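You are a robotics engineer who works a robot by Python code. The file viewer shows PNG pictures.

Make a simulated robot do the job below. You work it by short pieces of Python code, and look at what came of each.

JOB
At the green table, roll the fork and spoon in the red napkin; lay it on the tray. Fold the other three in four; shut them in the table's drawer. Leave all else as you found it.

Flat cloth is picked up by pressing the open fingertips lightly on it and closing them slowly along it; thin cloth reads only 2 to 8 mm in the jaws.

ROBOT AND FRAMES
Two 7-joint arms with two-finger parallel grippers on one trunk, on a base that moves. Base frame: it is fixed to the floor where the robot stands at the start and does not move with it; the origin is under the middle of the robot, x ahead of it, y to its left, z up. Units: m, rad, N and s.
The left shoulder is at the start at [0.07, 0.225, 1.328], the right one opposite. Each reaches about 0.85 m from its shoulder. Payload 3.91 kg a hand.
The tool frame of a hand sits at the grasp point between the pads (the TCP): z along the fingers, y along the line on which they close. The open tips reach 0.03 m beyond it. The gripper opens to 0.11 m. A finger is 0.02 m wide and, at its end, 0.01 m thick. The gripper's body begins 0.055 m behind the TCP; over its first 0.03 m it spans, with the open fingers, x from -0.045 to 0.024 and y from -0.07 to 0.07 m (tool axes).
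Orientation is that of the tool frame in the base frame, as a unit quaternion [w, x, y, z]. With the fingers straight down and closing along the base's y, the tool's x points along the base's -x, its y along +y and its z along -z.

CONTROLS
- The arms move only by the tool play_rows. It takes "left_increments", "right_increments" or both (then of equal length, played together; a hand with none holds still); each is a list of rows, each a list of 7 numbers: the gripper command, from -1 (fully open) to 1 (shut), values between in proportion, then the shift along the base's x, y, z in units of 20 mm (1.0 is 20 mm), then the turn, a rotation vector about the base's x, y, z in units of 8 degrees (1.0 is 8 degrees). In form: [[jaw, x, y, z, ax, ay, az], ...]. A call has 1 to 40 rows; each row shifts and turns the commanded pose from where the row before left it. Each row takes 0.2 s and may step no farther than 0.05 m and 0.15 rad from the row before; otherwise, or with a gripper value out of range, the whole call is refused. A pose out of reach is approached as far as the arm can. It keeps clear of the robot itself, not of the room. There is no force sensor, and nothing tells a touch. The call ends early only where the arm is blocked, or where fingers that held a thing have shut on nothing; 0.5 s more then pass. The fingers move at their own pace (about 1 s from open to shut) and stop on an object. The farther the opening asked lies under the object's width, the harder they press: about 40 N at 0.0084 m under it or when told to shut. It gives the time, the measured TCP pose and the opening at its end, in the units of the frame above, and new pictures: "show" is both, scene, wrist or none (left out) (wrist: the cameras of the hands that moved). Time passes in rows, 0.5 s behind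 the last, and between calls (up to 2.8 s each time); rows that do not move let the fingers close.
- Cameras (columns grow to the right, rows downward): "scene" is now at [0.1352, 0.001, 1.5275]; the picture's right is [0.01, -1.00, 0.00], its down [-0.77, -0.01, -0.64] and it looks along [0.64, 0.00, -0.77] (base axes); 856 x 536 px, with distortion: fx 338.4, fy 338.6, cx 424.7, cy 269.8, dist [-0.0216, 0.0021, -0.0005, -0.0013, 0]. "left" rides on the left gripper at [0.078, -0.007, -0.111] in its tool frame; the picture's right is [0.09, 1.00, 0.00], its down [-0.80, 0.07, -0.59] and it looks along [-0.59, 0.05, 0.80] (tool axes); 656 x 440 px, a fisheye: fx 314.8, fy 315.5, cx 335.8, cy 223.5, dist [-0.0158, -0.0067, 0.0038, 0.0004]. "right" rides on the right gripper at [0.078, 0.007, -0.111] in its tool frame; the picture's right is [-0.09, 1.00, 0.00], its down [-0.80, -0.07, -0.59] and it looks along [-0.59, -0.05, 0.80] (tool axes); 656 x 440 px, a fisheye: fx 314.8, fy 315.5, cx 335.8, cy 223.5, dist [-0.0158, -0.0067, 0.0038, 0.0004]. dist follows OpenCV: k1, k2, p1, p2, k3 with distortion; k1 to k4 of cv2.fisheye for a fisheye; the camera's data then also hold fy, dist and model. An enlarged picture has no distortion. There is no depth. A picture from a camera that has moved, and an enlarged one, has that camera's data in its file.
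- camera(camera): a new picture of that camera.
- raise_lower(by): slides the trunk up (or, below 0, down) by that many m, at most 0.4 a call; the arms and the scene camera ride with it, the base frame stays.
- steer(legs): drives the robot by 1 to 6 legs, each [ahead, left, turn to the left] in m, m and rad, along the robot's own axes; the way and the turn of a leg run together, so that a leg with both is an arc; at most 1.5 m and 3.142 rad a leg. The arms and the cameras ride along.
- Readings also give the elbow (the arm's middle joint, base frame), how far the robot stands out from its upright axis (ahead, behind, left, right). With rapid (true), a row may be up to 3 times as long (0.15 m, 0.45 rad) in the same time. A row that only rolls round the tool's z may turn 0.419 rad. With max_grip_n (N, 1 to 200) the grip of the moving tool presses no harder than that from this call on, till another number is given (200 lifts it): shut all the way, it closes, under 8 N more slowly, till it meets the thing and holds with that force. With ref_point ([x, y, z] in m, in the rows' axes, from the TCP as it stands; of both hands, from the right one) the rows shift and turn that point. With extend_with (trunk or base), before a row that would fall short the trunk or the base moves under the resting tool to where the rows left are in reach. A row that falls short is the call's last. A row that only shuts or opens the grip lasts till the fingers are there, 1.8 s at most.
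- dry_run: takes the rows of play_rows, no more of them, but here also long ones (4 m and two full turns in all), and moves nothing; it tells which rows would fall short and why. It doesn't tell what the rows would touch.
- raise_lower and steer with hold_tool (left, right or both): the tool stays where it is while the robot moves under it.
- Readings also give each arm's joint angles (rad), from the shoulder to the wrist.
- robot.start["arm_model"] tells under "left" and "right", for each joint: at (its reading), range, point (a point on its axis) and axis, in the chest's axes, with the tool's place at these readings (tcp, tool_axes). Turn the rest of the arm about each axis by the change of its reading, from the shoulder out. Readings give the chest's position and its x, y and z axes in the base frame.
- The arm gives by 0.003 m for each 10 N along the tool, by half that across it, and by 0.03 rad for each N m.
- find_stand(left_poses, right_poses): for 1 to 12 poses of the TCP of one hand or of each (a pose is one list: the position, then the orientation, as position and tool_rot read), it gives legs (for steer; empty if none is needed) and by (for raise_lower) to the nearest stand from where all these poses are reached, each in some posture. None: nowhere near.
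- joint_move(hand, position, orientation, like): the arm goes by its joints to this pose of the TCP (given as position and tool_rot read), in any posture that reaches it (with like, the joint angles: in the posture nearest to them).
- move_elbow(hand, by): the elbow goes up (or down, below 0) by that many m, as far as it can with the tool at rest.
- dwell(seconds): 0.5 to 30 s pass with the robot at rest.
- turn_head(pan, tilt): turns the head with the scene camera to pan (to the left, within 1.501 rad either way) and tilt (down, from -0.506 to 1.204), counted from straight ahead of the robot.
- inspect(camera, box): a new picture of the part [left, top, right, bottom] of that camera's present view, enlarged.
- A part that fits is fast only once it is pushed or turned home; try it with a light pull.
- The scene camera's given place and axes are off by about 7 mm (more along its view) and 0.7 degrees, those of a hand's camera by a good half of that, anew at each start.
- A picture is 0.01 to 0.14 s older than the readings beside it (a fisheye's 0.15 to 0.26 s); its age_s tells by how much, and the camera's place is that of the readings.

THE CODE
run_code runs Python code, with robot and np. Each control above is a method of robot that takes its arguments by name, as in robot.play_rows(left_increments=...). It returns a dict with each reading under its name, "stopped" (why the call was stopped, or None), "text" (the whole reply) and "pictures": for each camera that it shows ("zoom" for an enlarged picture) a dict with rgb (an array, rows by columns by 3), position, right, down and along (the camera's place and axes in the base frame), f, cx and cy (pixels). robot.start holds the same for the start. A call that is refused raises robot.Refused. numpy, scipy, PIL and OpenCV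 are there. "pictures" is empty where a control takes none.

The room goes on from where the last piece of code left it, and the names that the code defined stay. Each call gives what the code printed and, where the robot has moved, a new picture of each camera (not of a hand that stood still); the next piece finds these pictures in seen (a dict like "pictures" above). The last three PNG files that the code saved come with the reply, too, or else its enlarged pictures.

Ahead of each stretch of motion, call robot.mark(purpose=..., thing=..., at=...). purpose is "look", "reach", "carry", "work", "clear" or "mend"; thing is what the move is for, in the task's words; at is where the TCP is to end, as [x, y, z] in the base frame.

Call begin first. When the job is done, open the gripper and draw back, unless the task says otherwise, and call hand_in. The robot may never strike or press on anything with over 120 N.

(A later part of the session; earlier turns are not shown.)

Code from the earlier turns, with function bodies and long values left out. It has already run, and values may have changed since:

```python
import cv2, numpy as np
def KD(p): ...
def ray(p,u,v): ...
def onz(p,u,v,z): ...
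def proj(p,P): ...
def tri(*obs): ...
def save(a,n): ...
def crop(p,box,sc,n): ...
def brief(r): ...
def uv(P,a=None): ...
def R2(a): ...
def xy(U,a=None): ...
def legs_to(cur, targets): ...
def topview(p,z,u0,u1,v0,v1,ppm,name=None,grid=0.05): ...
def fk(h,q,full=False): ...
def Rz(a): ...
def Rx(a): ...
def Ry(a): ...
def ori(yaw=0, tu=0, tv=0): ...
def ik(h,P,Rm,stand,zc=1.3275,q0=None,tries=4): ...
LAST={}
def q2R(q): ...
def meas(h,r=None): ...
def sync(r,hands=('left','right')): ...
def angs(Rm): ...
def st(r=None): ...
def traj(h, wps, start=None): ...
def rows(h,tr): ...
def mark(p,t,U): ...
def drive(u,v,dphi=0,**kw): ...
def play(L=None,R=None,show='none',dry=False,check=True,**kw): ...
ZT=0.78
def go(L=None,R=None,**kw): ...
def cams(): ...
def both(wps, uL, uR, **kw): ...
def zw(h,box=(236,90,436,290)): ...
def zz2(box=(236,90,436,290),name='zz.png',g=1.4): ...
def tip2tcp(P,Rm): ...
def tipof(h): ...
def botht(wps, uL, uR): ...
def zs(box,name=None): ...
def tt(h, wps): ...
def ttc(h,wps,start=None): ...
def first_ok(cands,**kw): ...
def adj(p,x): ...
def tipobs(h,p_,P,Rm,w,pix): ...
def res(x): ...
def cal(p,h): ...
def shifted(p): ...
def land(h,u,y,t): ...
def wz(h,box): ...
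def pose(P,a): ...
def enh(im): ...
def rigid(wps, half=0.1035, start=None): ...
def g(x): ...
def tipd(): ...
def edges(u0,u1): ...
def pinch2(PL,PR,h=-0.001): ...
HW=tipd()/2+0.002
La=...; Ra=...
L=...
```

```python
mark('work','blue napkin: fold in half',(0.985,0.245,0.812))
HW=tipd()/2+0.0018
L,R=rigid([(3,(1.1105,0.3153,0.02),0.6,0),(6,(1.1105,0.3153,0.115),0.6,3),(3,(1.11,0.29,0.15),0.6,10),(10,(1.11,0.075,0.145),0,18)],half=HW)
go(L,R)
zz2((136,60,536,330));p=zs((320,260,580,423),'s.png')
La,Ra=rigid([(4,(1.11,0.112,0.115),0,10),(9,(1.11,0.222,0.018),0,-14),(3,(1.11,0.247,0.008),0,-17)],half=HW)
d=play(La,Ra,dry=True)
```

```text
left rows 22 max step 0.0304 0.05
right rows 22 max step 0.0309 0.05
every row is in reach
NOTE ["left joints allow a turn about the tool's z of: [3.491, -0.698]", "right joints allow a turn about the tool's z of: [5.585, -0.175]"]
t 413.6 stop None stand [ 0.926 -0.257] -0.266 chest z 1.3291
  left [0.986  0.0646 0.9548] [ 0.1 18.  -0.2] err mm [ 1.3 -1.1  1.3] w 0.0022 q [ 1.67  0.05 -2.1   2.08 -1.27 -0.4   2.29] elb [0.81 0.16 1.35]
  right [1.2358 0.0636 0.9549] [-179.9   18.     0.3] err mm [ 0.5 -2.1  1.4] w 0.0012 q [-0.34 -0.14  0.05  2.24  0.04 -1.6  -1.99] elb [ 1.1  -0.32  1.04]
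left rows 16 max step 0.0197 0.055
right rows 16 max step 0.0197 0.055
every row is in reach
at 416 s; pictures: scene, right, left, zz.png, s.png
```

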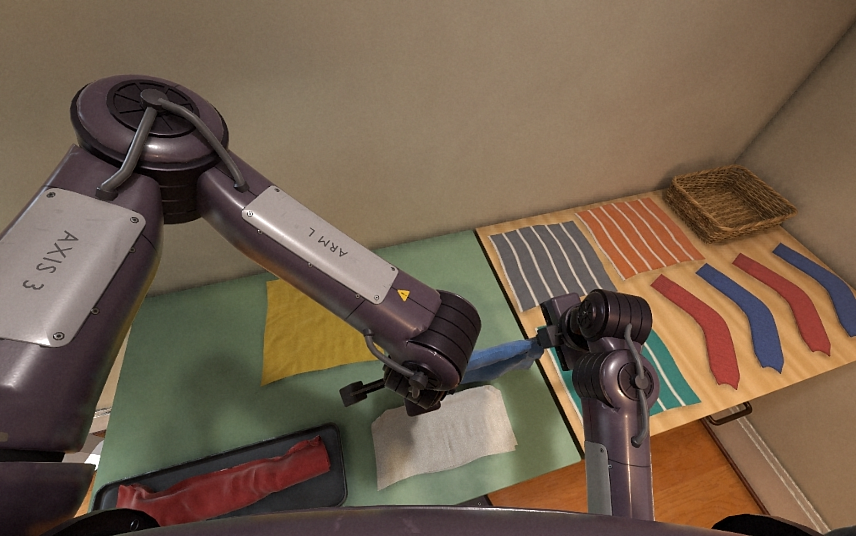

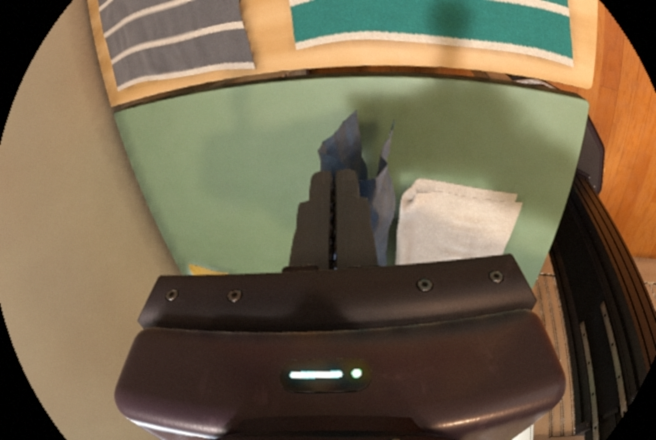

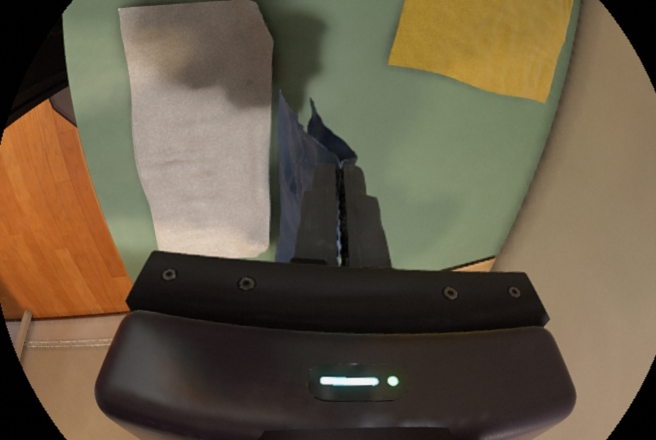

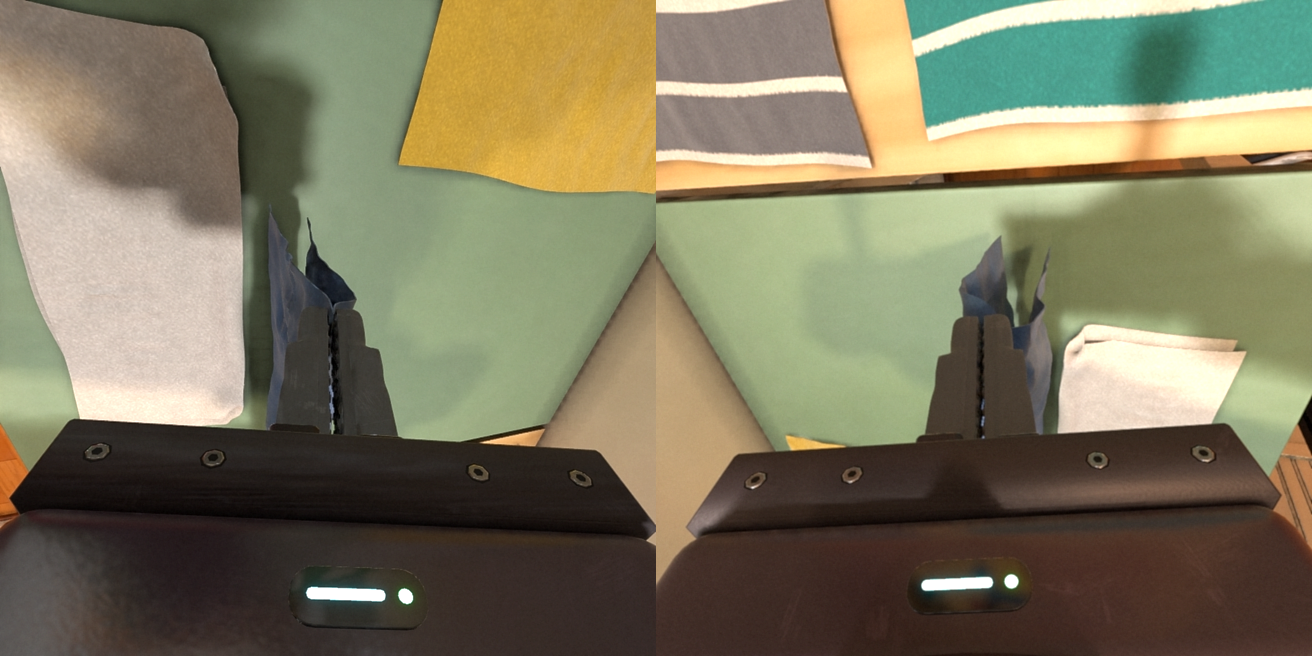

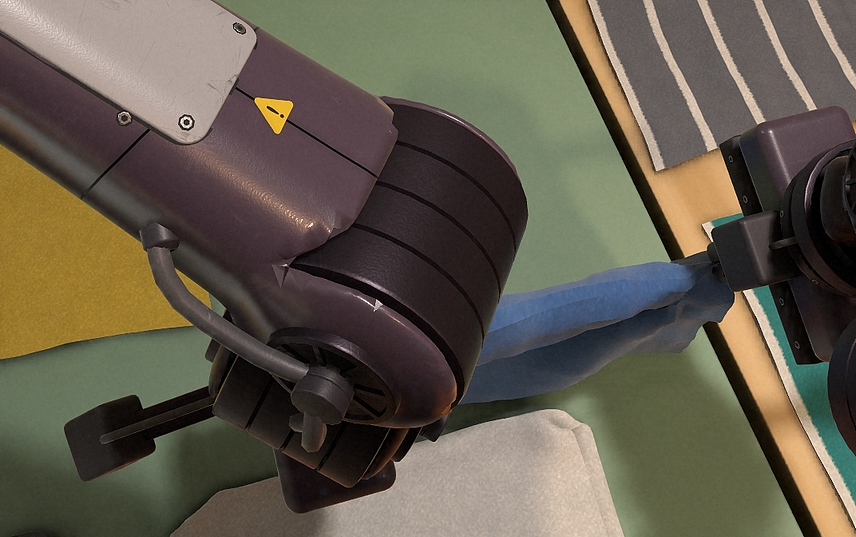

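```python
play(La,Ra)
zz2((136,60,536,330));p=zs((330,250,570,400),'s.png');topview(shifted(p),ZT+0.002,0.93,1.29,0.06,0.31,2400,'c.png')
```

```text
NOTE ["left joints allow a turn about the tool's z of: [4.363, -2.443]", "right joints allow a turn about the tool's z of: [5.061, -1.745]"]
t 420.7 stop None stand [ 0.926 -0.257] -0.266 chest z 1.3272
  left [0.9857 0.2552 0.8171] [ -0.1 -16.9   0.2] err mm [ 1.  -0.6  0.4] w 0.0022 q [ 1.3  -0.01 -2.24  0.69 -1.05  0.55  1.11] elb [0.82 0.14 1.23]
  right [1.2349 0.256  0.8167] [179.9 -16.8   0.2] err mm [-0.4  0.2  0. ] w 0.0012 q [ 0.76 -0.09 -0.14  0.52  0.03 -1.57 -1.71] elb [ 1.19 -0.03  1.12]
at 421 s; pictures: scene, right, left, zz.png, s.png, c.png
```

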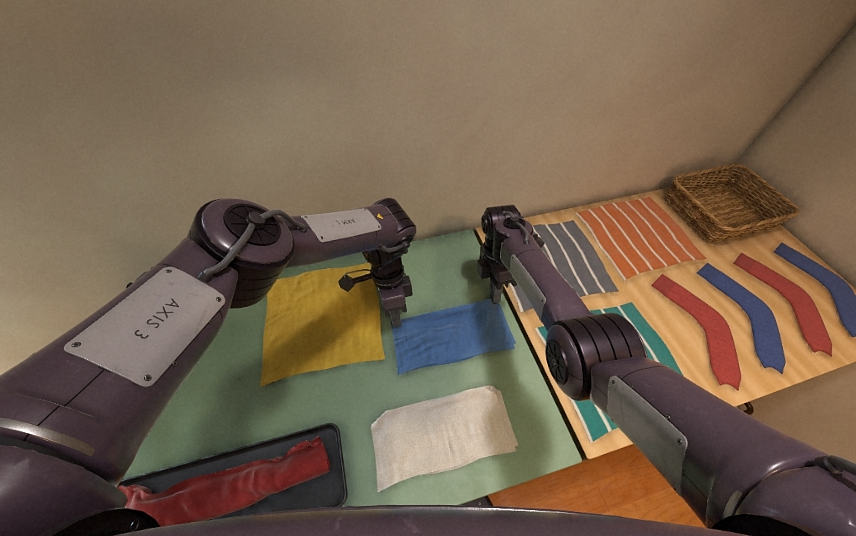

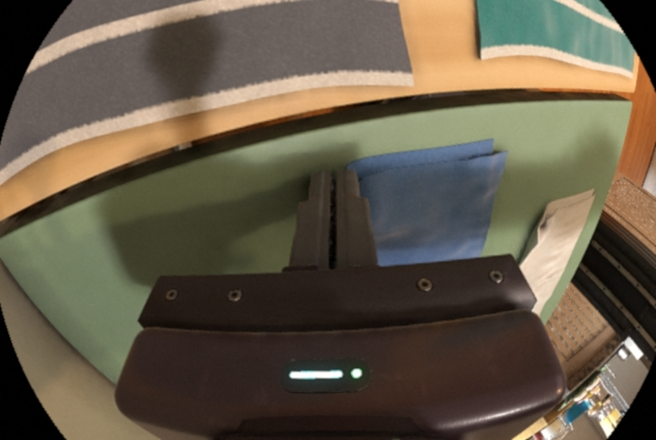

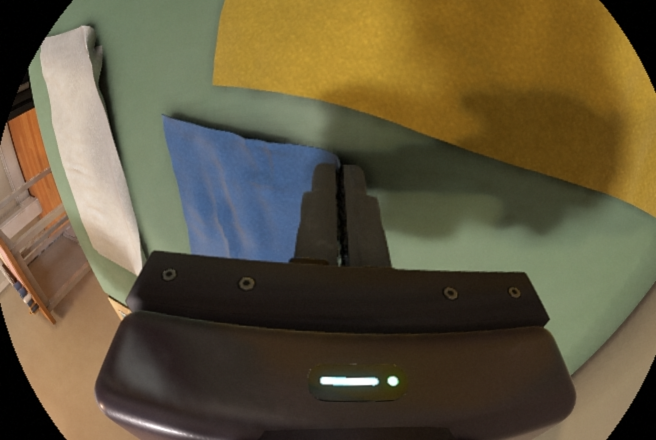

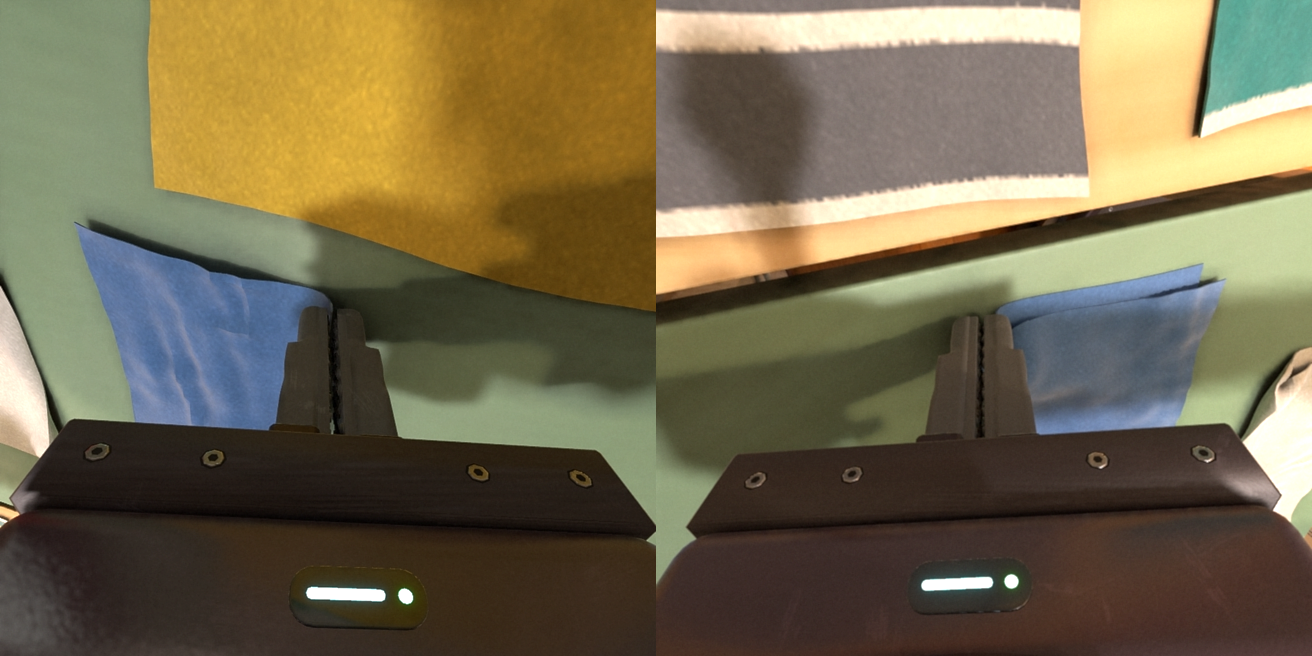

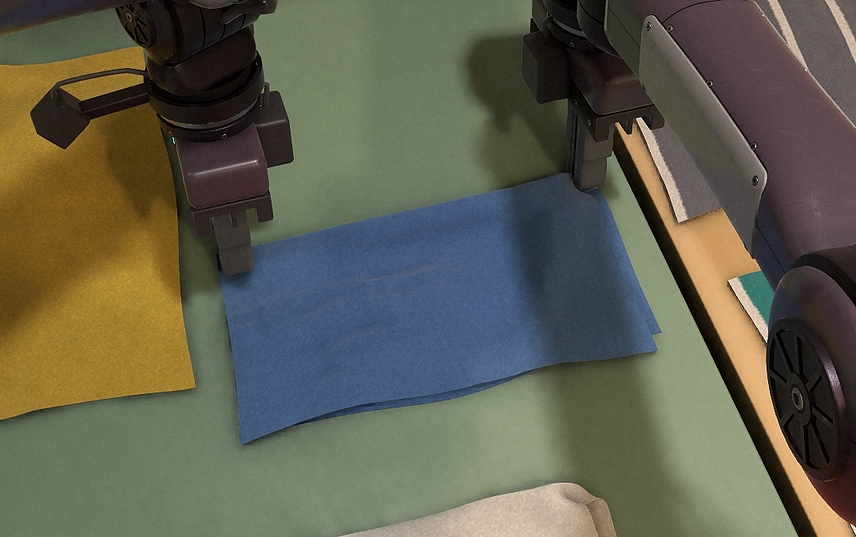

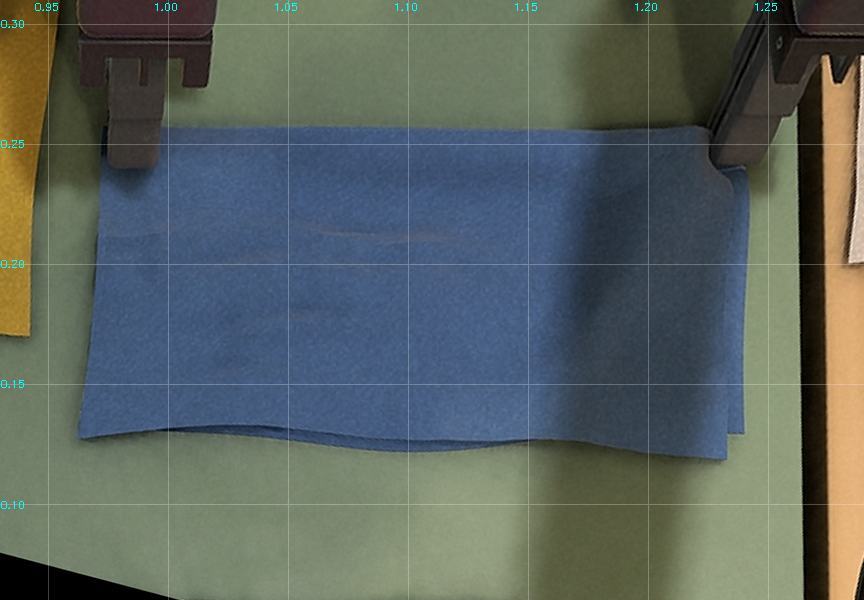

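```python
mark('clear','blue napkin',(0.985,0.28,0.865))
L=tt('left',[(1,None,None,0.014),(2,(0.984,0.256,0.018),(0,-14),0.014),(4,(0.982,0.275,0.055),(0,-1),0.032)])
R=tt('right',[(1,None,None,0.014),(2,(1.236,0.256,0.018),(180,-14),0.014),(4,(1.232,0.268,0.055),(180,-1),0.032)])
go(L,R)
mark('reach','yellow napkin: middles of its side edges',(0.69,0.316,0.809))
r=drive(0.825,-0.24,0.0)
L=tt('left',[(6,(0.691,0.316,0.035),(0,0),0.032)])
R=tt('right',[(6,(0.942,0.308,0.035),(180,0),0.032)])
go(L,R)
edges(0.677,0.955)
```

```text
left rows 7 max step 0.012 0.057
right rows 7 max step 0.0118 0.057
every row is in reach
NOTE ["left joints allow a turn about the tool's z of: [4.538, -2.094]", "right joints allow a turn about the tool's z of: [2.618, -3.84]"]
t 423.7 stop None stand [ 0.926 -0.257] -0.266 chest z 1.3272
  left [0.9824 0.2748 0.8657] [ 0.1 -1.   0.1] err mm [ 0.4 -0.7  0.7] w 0.0322 q [ 1.46  0.2  -2.12  1.16 -1.01  0.12  1.29] elb [0.76 0.16 1.28]
  right [1.2315 0.2672 0.8653] [179.8  -1.    0.3] err mm [-0.5 -1.3  0.3] w 0.0322 q [ 0.49 -0.06 -0.12  1.09  0.02 -1.6  -1.72] elb [ 1.18 -0.09  1.07]
t 425.5 stop None stand [ 0.828 -0.24 ] -0.002 chest z 1.3272
  left [0.7381 0.2874 0.8656] [15.4 -1.  -0.3] err mm [0. 0. 0.] w 0.0322 q [ 1.46  0.2  -2.12  1.16 -1.01  0.12  1.29] elb [0.56 0.12 1.28]
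  right [0.9805 0.3461 0.8657] [-164.9   -1.    -0.1] err mm [0. 0. 0.] w 0.0322 q [ 0.49 -0.06 -0.12  1.09  0.02 -1.6  -1.72] elb [ 1.03 -0.01  1.07]
left rows 6 max step 0.0098 0.045
right rows 6 max step 0.0097 0.044
every row is in reach
NOTE ["left joints allow a turn about the tool's z of: [4.189, -5.236]", "right joints allow a turn about the tool's z of: [1.222, -4.189]"]
t 427.6 stop None stand [ 0.828 -0.24 ] -0.002 chest z 1.3272
  left [0.6918 0.3163 0.8455] [ 0.1 -0.1  0.3] err mm [0.8 0.3 0.5] w 0.0322 q [ 1.45  0.21 -2.23  1.04 -0.91  0.21  0.95] elb [0.55 0.12 1.28]
  right [0.9429 0.308  0.8451] [-179.9    0.2    0.1] err mm [0.9 0.  0.1] w 0.0322 q [ 0.36 -0.09 -0.23  1.21  0.17 -1.57 -1.5 ] elb [ 1.02 -0.05  1.06]
at 428 s; pictures: scene, right, left, a.png
```

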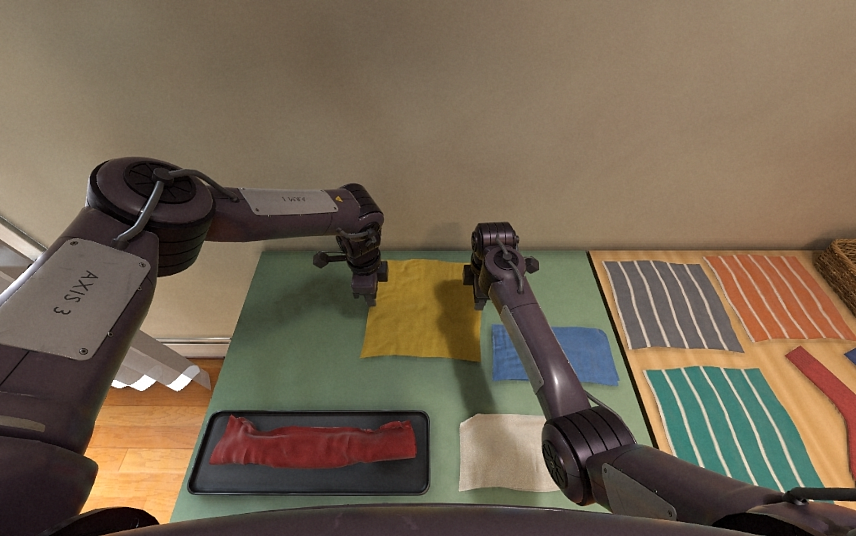

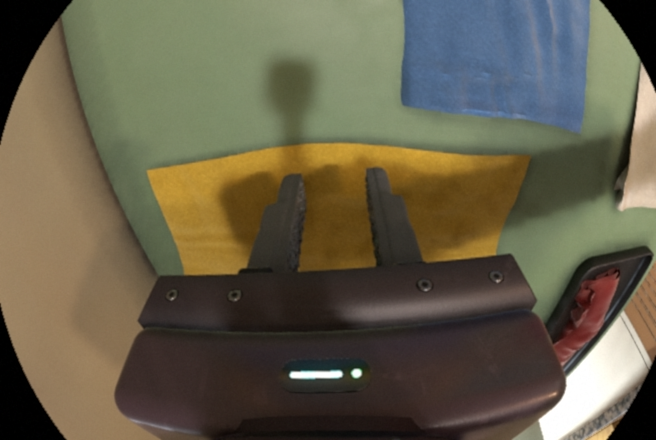

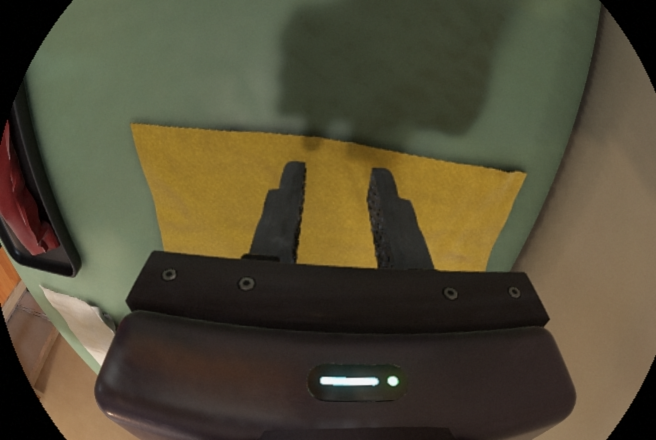

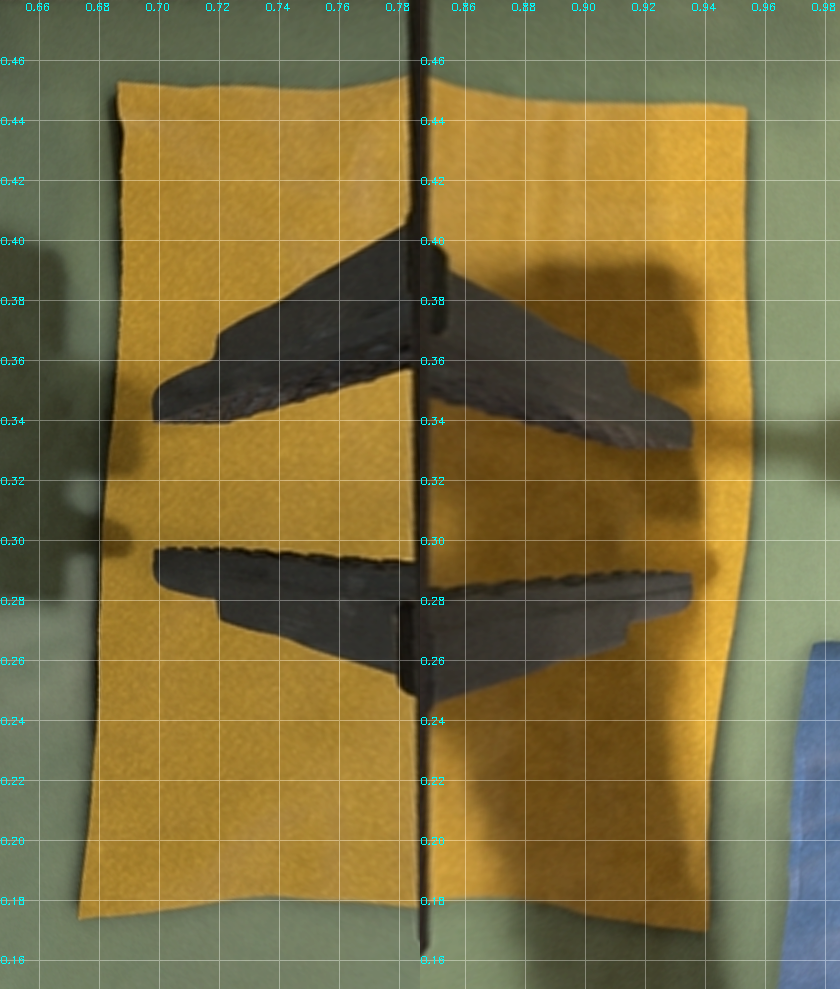

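```python
PL=(0.6935,0.3155);PR=(0.943,0.3075)
L=tt('left',[(3,(*PL,0.008),(-2,0),0.032),(2,(*PL,-0.0016),None,0.032),(1,None,None,None),(8,None,None,0.0),(2,None,None,0.0)])
R=tt('right',[(3,(*PR,0.008),(178,0),0.032),(2,(*PR,-0.0016),None,0.032),(1,None,None,None),(8,None,None,0.0),(2,None,None,0.0)])
go(L,R,max_grip_n=40)
zz2();p=zs((310,235,550,385),'s.png')
```

```text
left rows 16 max step 0.0108 0.012
right rows 16 max step 0.0108 0.012
every row is in reach
NOTE ["left joints allow a turn about the tool's z of: [4.014, -4.887]", "right joints allow a turn about the tool's z of: [0.524, -4.189]"]
t 437.6 stop None stand [ 0.828 -0.24 ] -0.002 chest z 1.3265
  left [0.6949 0.3165 0.8114] [-2.1  0.2  0.2] err mm [1.4 1.  3. ] w 0.0018 q [ 1.34  0.16 -2.19  0.9  -0.9   0.19  0.84] elb [0.57 0.12 1.25]
  right [0.9441 0.3079 0.8112] [178.2   0.4   0.2] err mm [1.1 0.4 2.8] w 0.0019 q [ 0.37 -0.1  -0.21  1.1   0.17 -1.47 -1.48] elb [ 1.02 -0.05  1.06]
at 438 s; pictures: scene, right, left, zz.png, s.png
```

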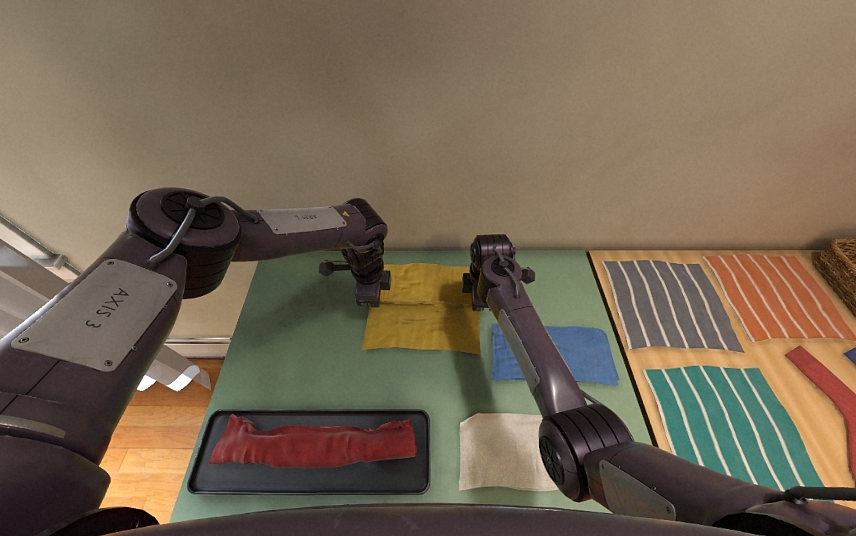

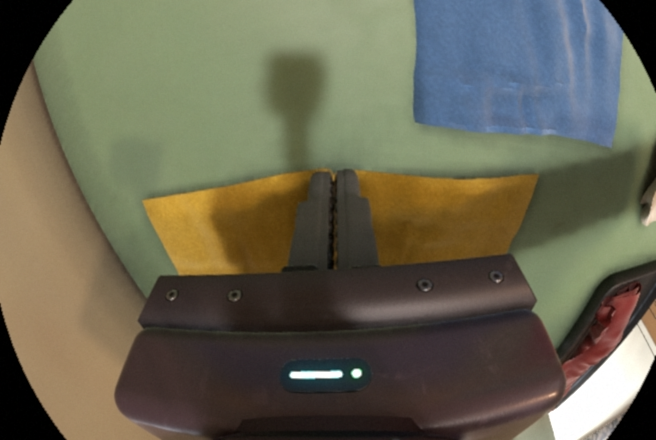

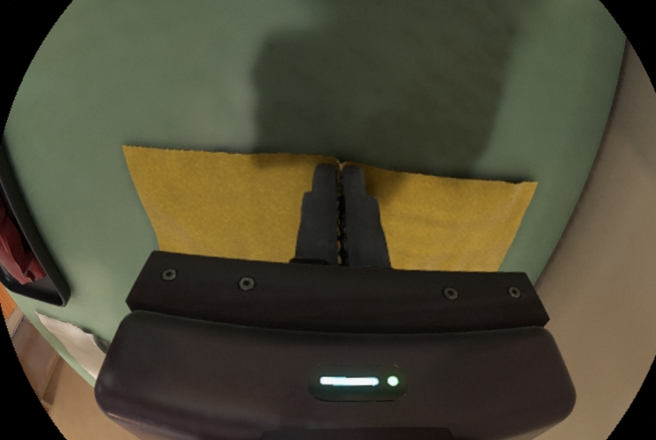

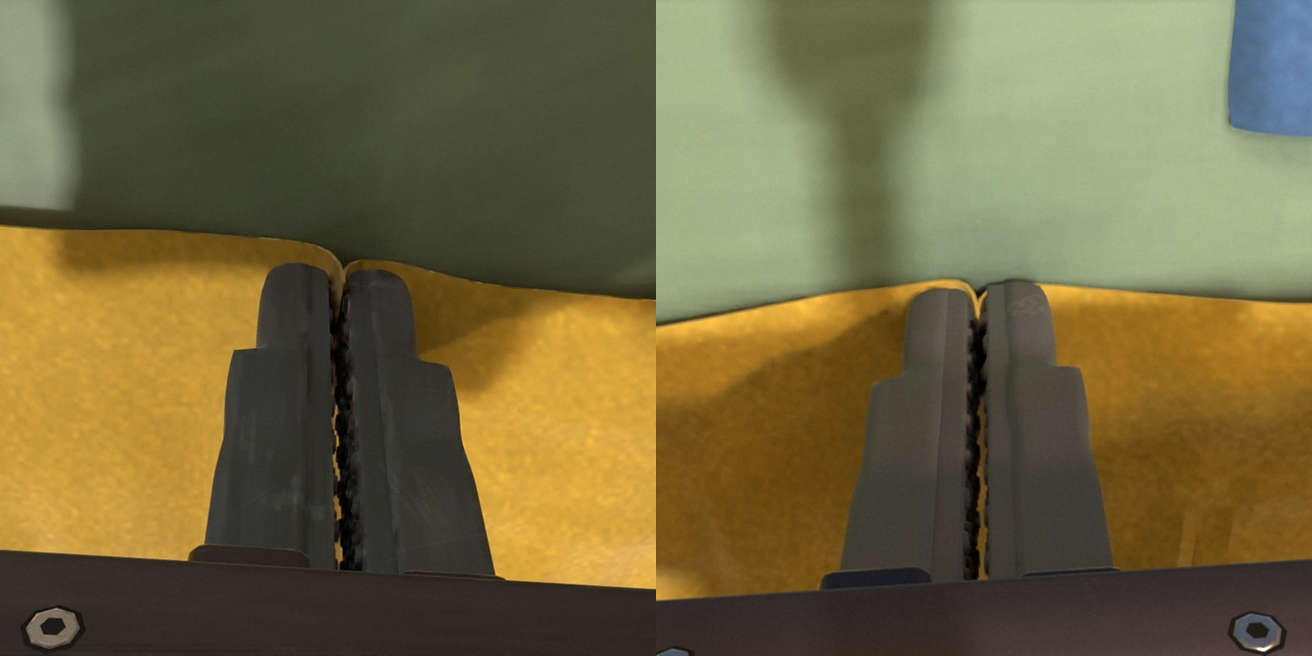

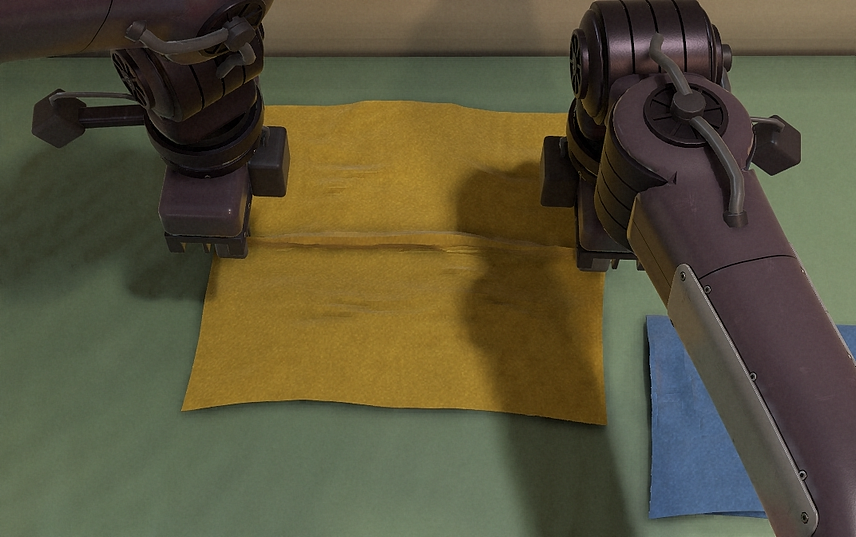

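```python
mark('work','yellow napkin: fold in half',(0.686,0.25,0.812))
HW=tipd()/2+0.0018
L,R=rigid([(3,(0.8182,0.3115,0.02),-1.8,0),(6,(0.8182,0.3115,0.115),-1.8,3),(3,(0.817,0.288,0.15),-1.5,10),(10,(0.812,0.085,0.147),0,18)],half=HW)
La,Ra=rigid([(3,(0.8182,0.3115,0.02),-1.8,0),(6,(0.8182,0.3115,0.115),-1.8,3),(3,(0.817,0.288,0.15),-1.5,10),(10,(0.812,0.085,0.147),0,18),(4,(0.812,0.120,0.115),0,10),(9,(0.812,0.228,0.018),0,-16),(3,(0.812,0.253,0.008),0,-22)],half=HW)
d=play(La,Ra,dry=True)
assert 'every row' in d['text']
play(L,R)
assert min(LAST['r']['left_grip_width'],LAST['r']['right_grip_width'])>0.0008
zz2((136,60,536,330),'zz0.png')
L,R=rigid([(4,(0.812,0.120,0.115),0,10),(9,(0.812,0.228,0.018),0,-16),(3,(0.812,0.253,0.008),0,-22)],half=HW);go(L,R)
p=zs((300,260,540,410),'s.png');topview(shifted(p),ZT+0.002,0.64,1.0,0.06,0.31,2400,'c.png')
```

```text
left rows 38 max step 0.029 0.055
right rows 38 max step 0.0281 0.055
every row is in reach
NOTE ["left joints allow a turn about the tool's z of: [4.712, -1.396]", "right joints allow a turn about the tool's z of: [4.363, -2.618]"]
t 442.5 stop None stand [ 0.828 -0.24 ] -0.002 chest z 1.3273
  left [0.6876 0.0748 0.9562] [-0. 18.  0.] err mm [ 2.2 -0.9  0.7] w 0.0018 q [ 1.63  0.64 -2.17  2.37 -1.15 -0.67  1.65] elb [0.44 0.08 1.33]
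  right [0.9399 0.0746 0.9561] [180.   18.1   0.5] err mm [ 1.3 -1.1  0.6] w 0.0019 q [-0.25  0.58 -0.72  2.38  0.29 -1.58 -0.98] elb [ 1.2  -0.22  1.07]
left rows 16 max step 0.0196 0.055
right rows 16 max step 0.0196 0.055
every row is in reach
NOTE ["left joints allow a turn about the tool's z of: [3.84, -2.443]", "right joints allow a turn about the tool's z of: [1.222, -2.618]"]
t 448.2 stop None stand [ 0.828 -0.24 ] -0.002 chest z 1.3276
  left [0.6873 0.2671 0.8153] [  0.1 -22.1   0. ] err mm [ 1.9  2.9 -0.5] w 0.0018 q [ 1.25 -0.07 -2.4   0.48 -1.16  0.75  0.69] elb [0.63 0.11 1.22]
  right [0.9388 0.265  0.8154] [-179.8  -22.     0.3] err mm [ 0.2  0.8 -0.4] w 0.0019 q [ 0.5  -0.14 -0.15  0.89  0.14 -1.77 -1.5 ] elb [ 1.   -0.01  1.08]
at 448 s; pictures: scene, right, left, zz0.png, s.png, c.png
```

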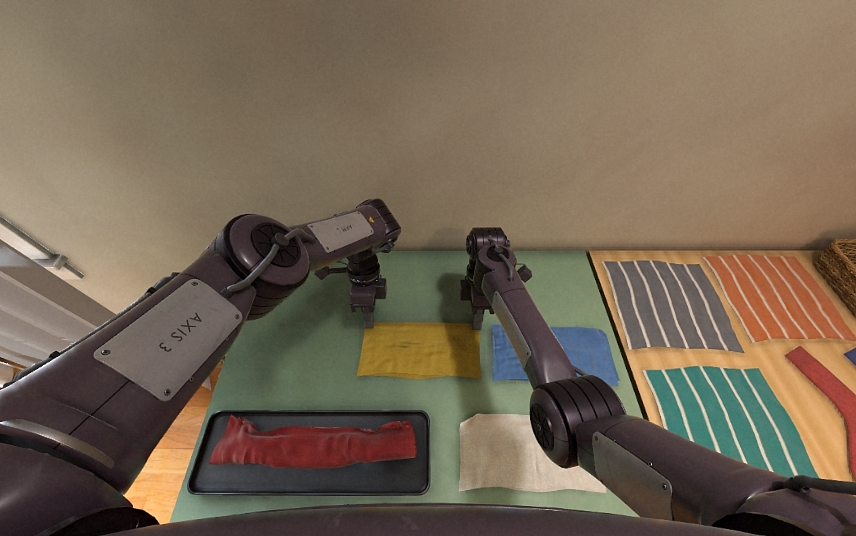

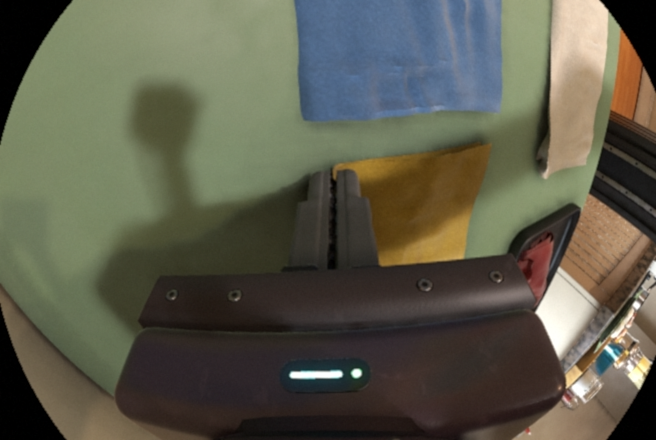

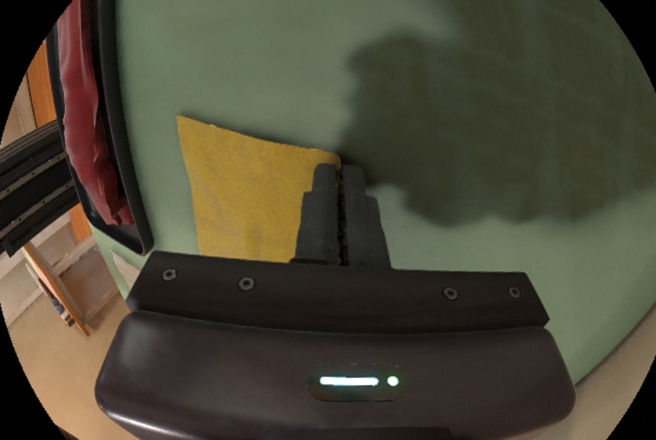

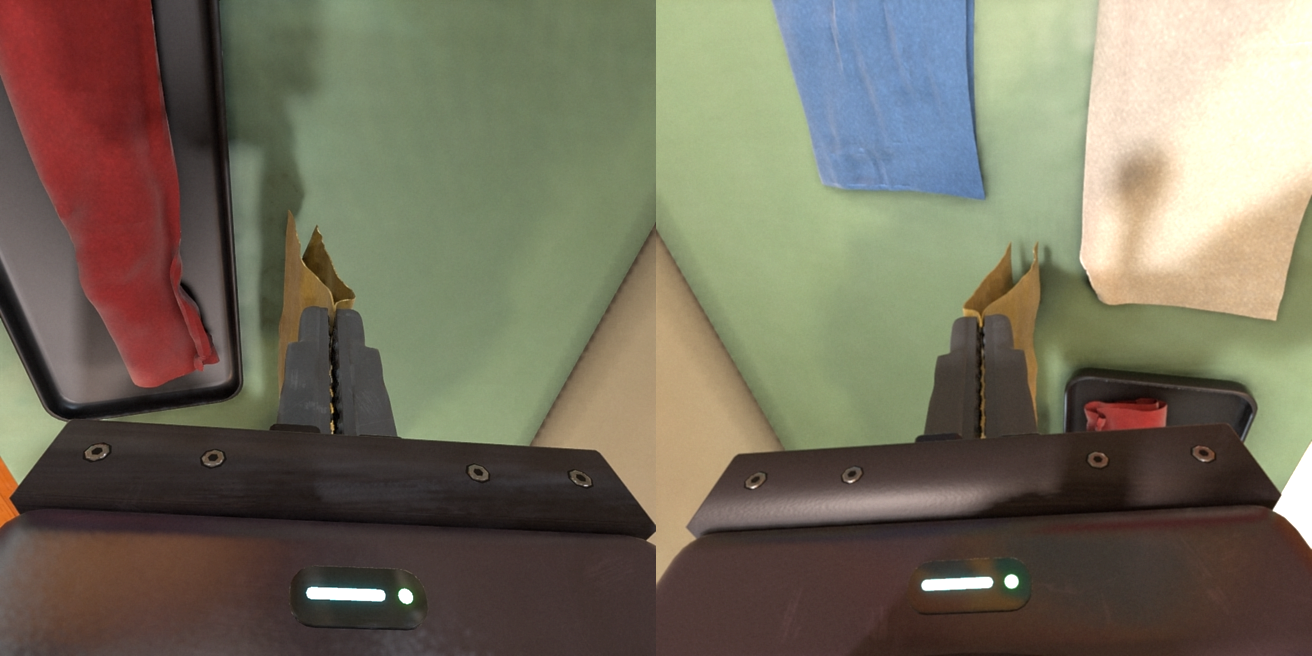

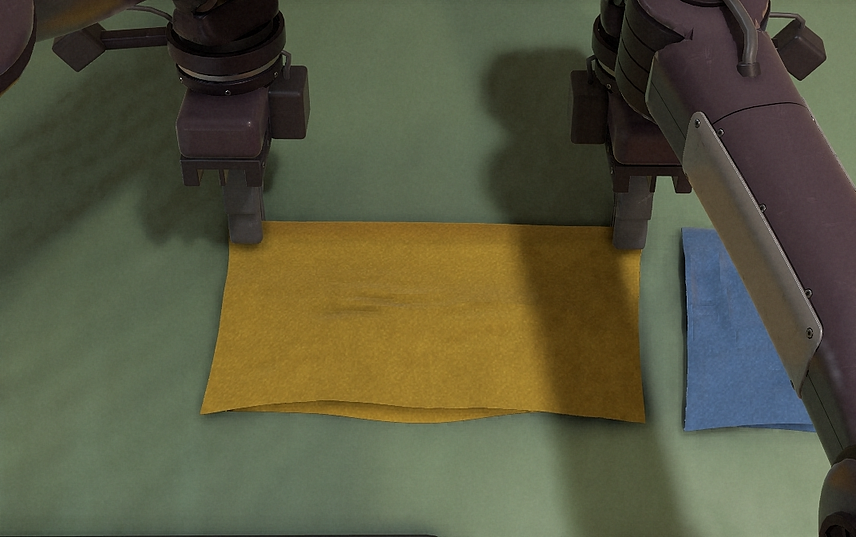

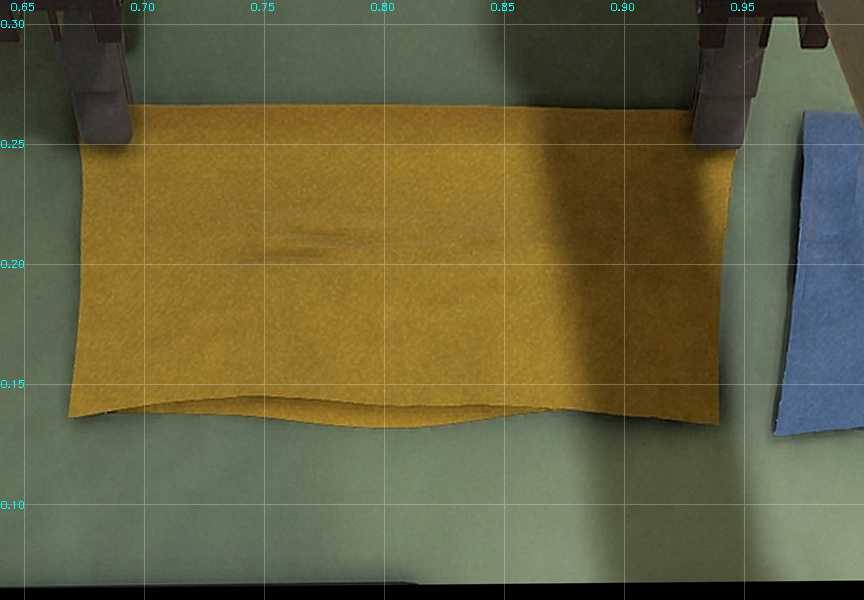

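```python
mark('clear','yellow napkin',(0.686,0.26,0.90))
L=tt('left',[(1,None,None,0.014),(2,(0.685,0.263,0.018),(0,-19),0.014),(5,(0.69,0.262,0.095),(0,8),0.032)])
R=tt('right',[(1,None,None,0.014),(2,(0.939,0.263,0.018),(180,-19),0.014),(5,(0.945,0.245,0.095),(180,12),0.045)])
go(L,R)
pY=shifted(zs((300,260,540,410)));topview(pY,ZT+0.002,0.64,1.0,0.06,0.31,2400,'c.png')
mark('reach',"the table's drawer handle",(0.97,-0.17,0.70))
r=drive(0.875,-0.67,0.0)
pH=shifted(zs((380,290,540,390),'s.png'))
```

```text
left rows 8 max step 0.0228 0.094
right rows 8 max step 0.0253 0.108
every row is in reach
NOTE ["left joints allow a turn about the tool's z of: [4.363, -2.094]", "right joints allow a turn about the tool's z of: [5.411, -2.793]"]
t 451.6 stop None stand [ 0.828 -0.24 ] -0.002 chest z 1.3275
  left [0.6916 0.2574 0.9048] [-0.1  7.9  0.2] err mm [ 1.6 -0.4  0.1] w 0.0319 q [ 1.51  0.51 -2.03  1.59 -1.02 -0.19  1.07] elb [0.47 0.1  1.3 ]
  right [0.9457 0.2381 0.9035] [-180.    12.2    0.1] err mm [ 0.7 -0.7 -0.8] w 0.0448 q [ 0.04  0.07 -0.37  1.78  0.19 -1.6  -1.39] elb [ 1.06 -0.14  1.03]
t 454.9 stop None stand [ 0.871 -0.671] -0.001 chest z 1.3275
  left [ 0.7378 -0.1742  0.9054] [-0.1  8.   0.2] err mm [0. 0. 0.] w 0.0319 q [ 1.52  0.51 -2.03  1.59 -1.02 -0.18  1.07] elb [ 0.52 -0.33  1.3 ]
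  right [ 0.9923 -0.1938  0.9042] [-180.    12.2    0.1] err mm [0. 0. 0.] w 0.0448 q [ 0.04  0.07 -0.37  1.78  0.19 -1.6  -1.39] elb [ 1.11 -0.57  1.03]
at 455 s; pictures: scene, right, left, c.png, s.png
```

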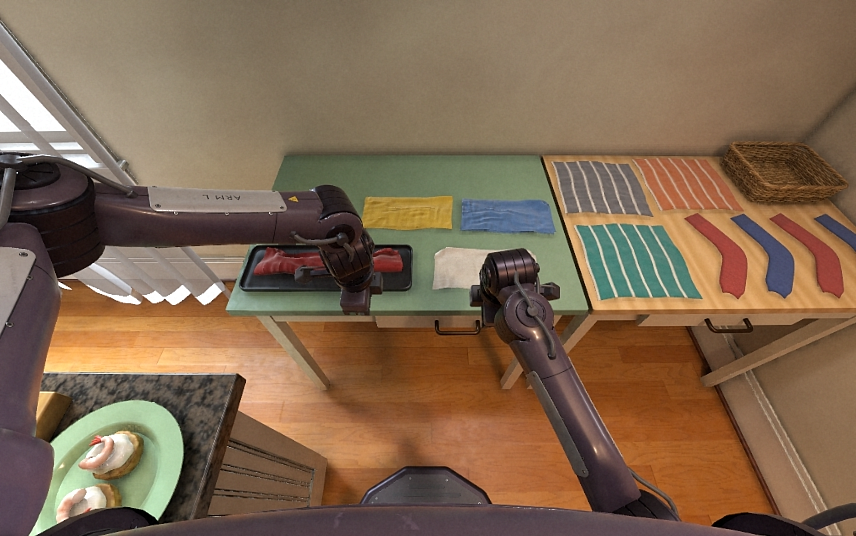

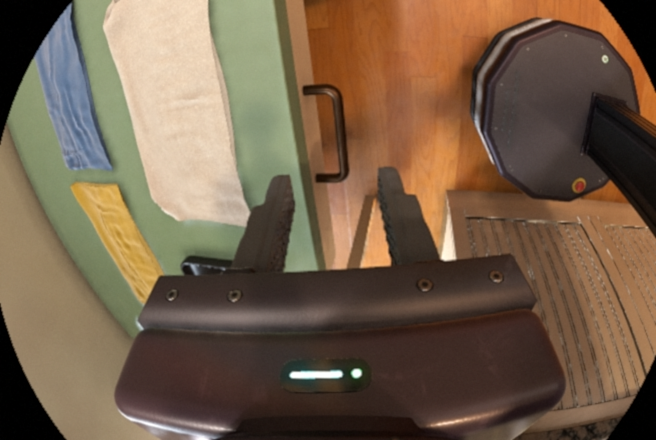

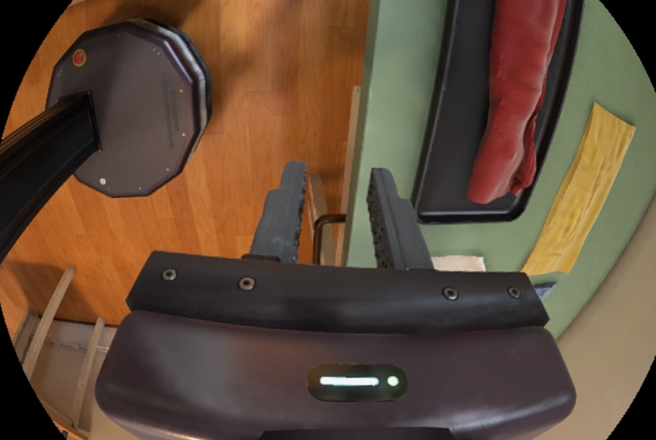

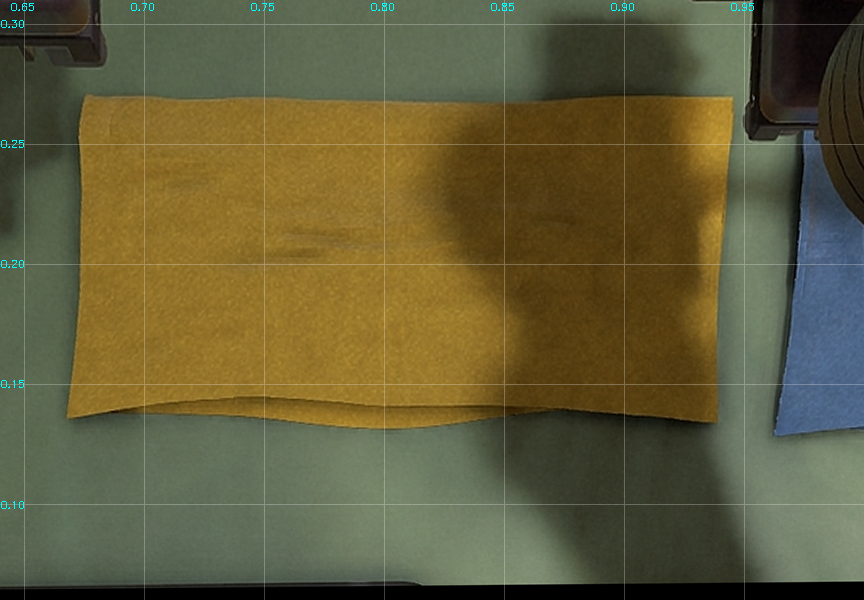

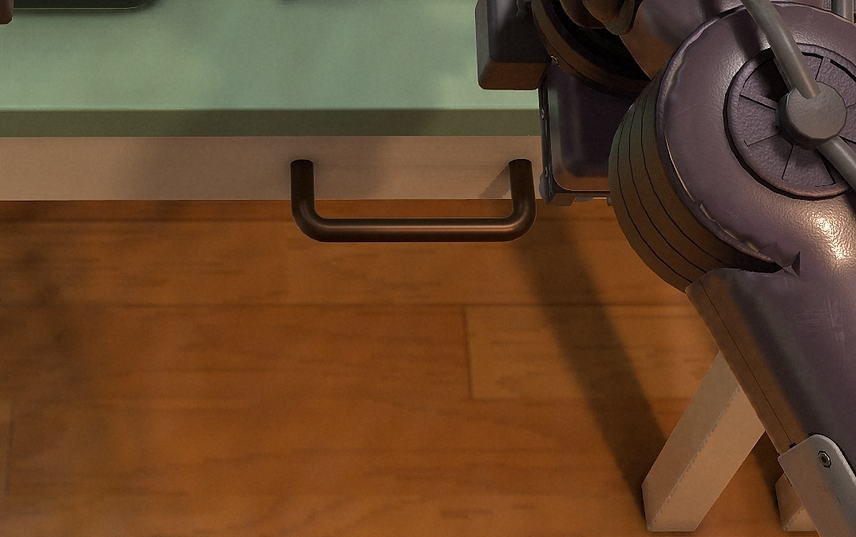

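```python
pw=wz('right',(260,65,390,200));save(np.clip(pw['rgb'].astype(float)*1.3,0,255),'a.png')
pw2=wz('left',(260,70,420,270));save(np.clip(pw2['rgb'].astype(float)*1.5,0,255),'b.png')
```

```text
at 455 s; pictures: a.png, b.png
```

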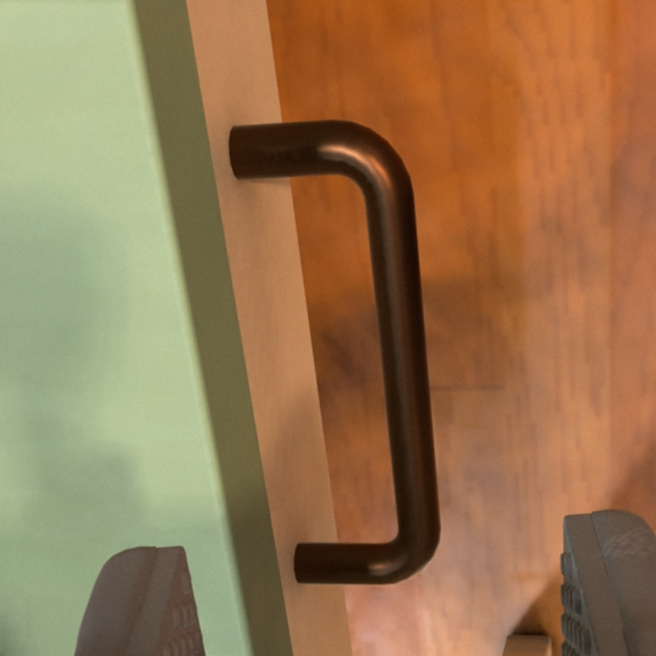

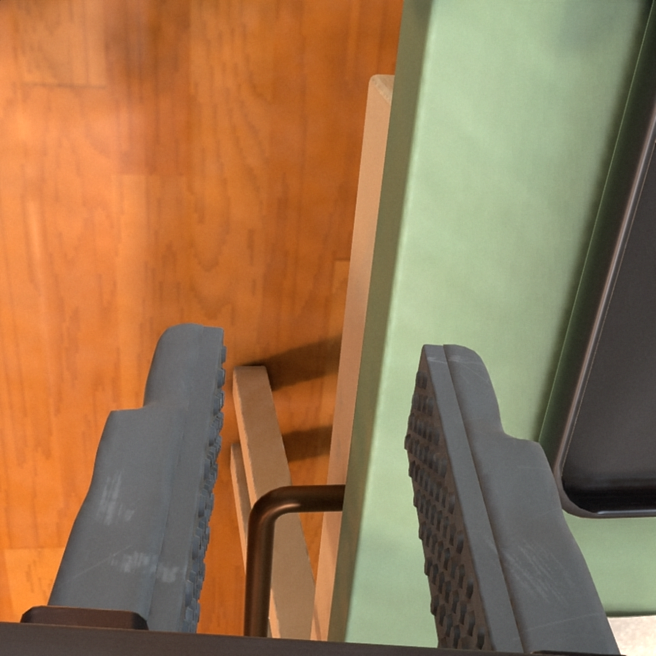

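```python
for nm,a,b in (('L root',(302,165),(297,563)),('R root',(520,164),(236,152)),('L corner',(303,230),(421,564)),('R corner',(527,229),(386,146))):
    X,e=tri((pH,*a),(pw,*b));print(nm,uv(X),e)
X,e=tri((pH,303,230),(pw,421,564),(pw2,261,499));print(uv(X),e)
# drawer front's lower edge
def onv(p,x,y,v):
    o,d=ray(p,x,y);o=uv(o);d=uv(d) ;return o+d*(v-o[1])/d[1]
```

```text
L root [ 0.8942 -0.1144  0.6899] [0.0001, 0.0001]
R root [ 1.0046 -0.1134  0.6896] [0.0006, 0.0006]
L corner [ 0.8944 -0.1504  0.6898] [0.0003, 0.0003]
R corner [ 1.0048 -0.1508  0.693 ] [0.0008, 0.0008]
[ 0.8949 -0.152   0.6916] [0.0011, 0.0011, 0.0018]
at 455 s; pictures: none, as the robot has not moved
```

```python
def uvd(d): return uv(d)
def onv(p,x,y,v):
    o,d=ray(p,x,y);o=uv(o);d=uv(d);return o+d*(v-o[1])/d[1]
print('front lower edge',onv(pH,100,200,-0.114),'top underside',onv(pH,100,136,-0.134))
BAR=np.array([0.9495,-0.151,0.691]);Rh=ori(180,50);G=BAR-0.012*Rh[:,2]
mark('reach',"the table's drawer handle",G)
wps=[(5,(0.965,-0.25,0.83),ori(180,38),0.036),(4,G-0.06*Rh[:,2],Rh,0.032),(4,G,Rh,0.032),(1,None,None,None),(3,None,None,0.0),(2,None,None,0.0)]
R=traj('right',wps)
d=play(None,traj('right',wps+[(16,G+[0,-0.28,0],None,None)]),dry=True)
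```

```text
front lower edge [ 0.7891 -0.114   0.6467] top underside [ 0.7974 -0.134   0.7564]
right rows 35 max step 0.0322 0.09
every row is in reach
at 455 s; pictures: scene
```

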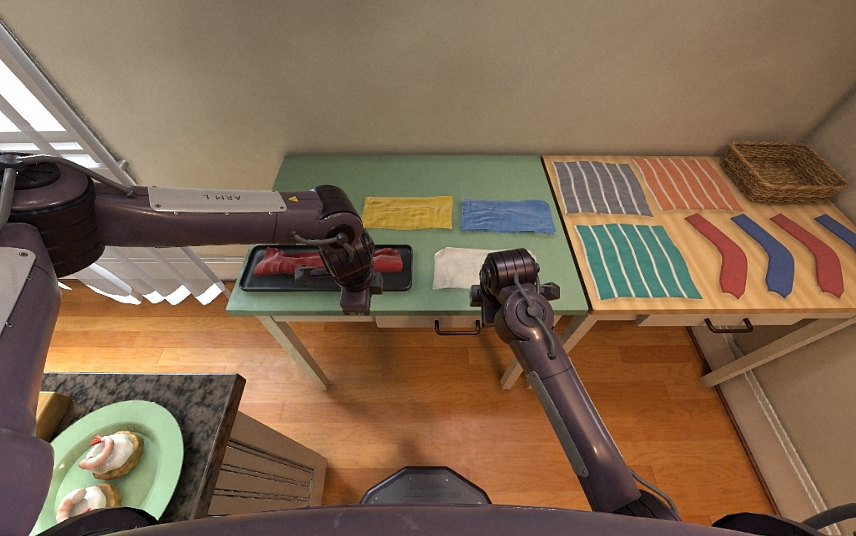

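```python
play(None,R,max_grip_n=60)
save(zw('right',(216,80,456,280)),'a.png')
```

```text
NOTE ["right joints allow a turn about the tool's z of: [1.396, -4.014]"]
t 459.8 stop None stand [ 0.871 -0.671] -0.001 chest z 1.3277
  left [ 0.7377 -0.1743  0.9051] [-0.1  7.9  0.2] err mm [-0.1 -0.1 -0.3] w 0.0319 q [ 1.51  0.51 -2.03  1.59 -1.02 -0.18  1.07] elb [ 0.52 -0.33  1.3 ]
  right [ 0.9496 -0.1591  0.7006] [-179.5   50.2   -0.2] err mm [0.1 1.1 1.9] w 0.0117 q [ 0.17  0.1  -0.91  0.92  0.52 -0.32 -0.95] elb [ 1.11 -0.54  1.03]
at 460 s; pictures: scene, right, a.png
```

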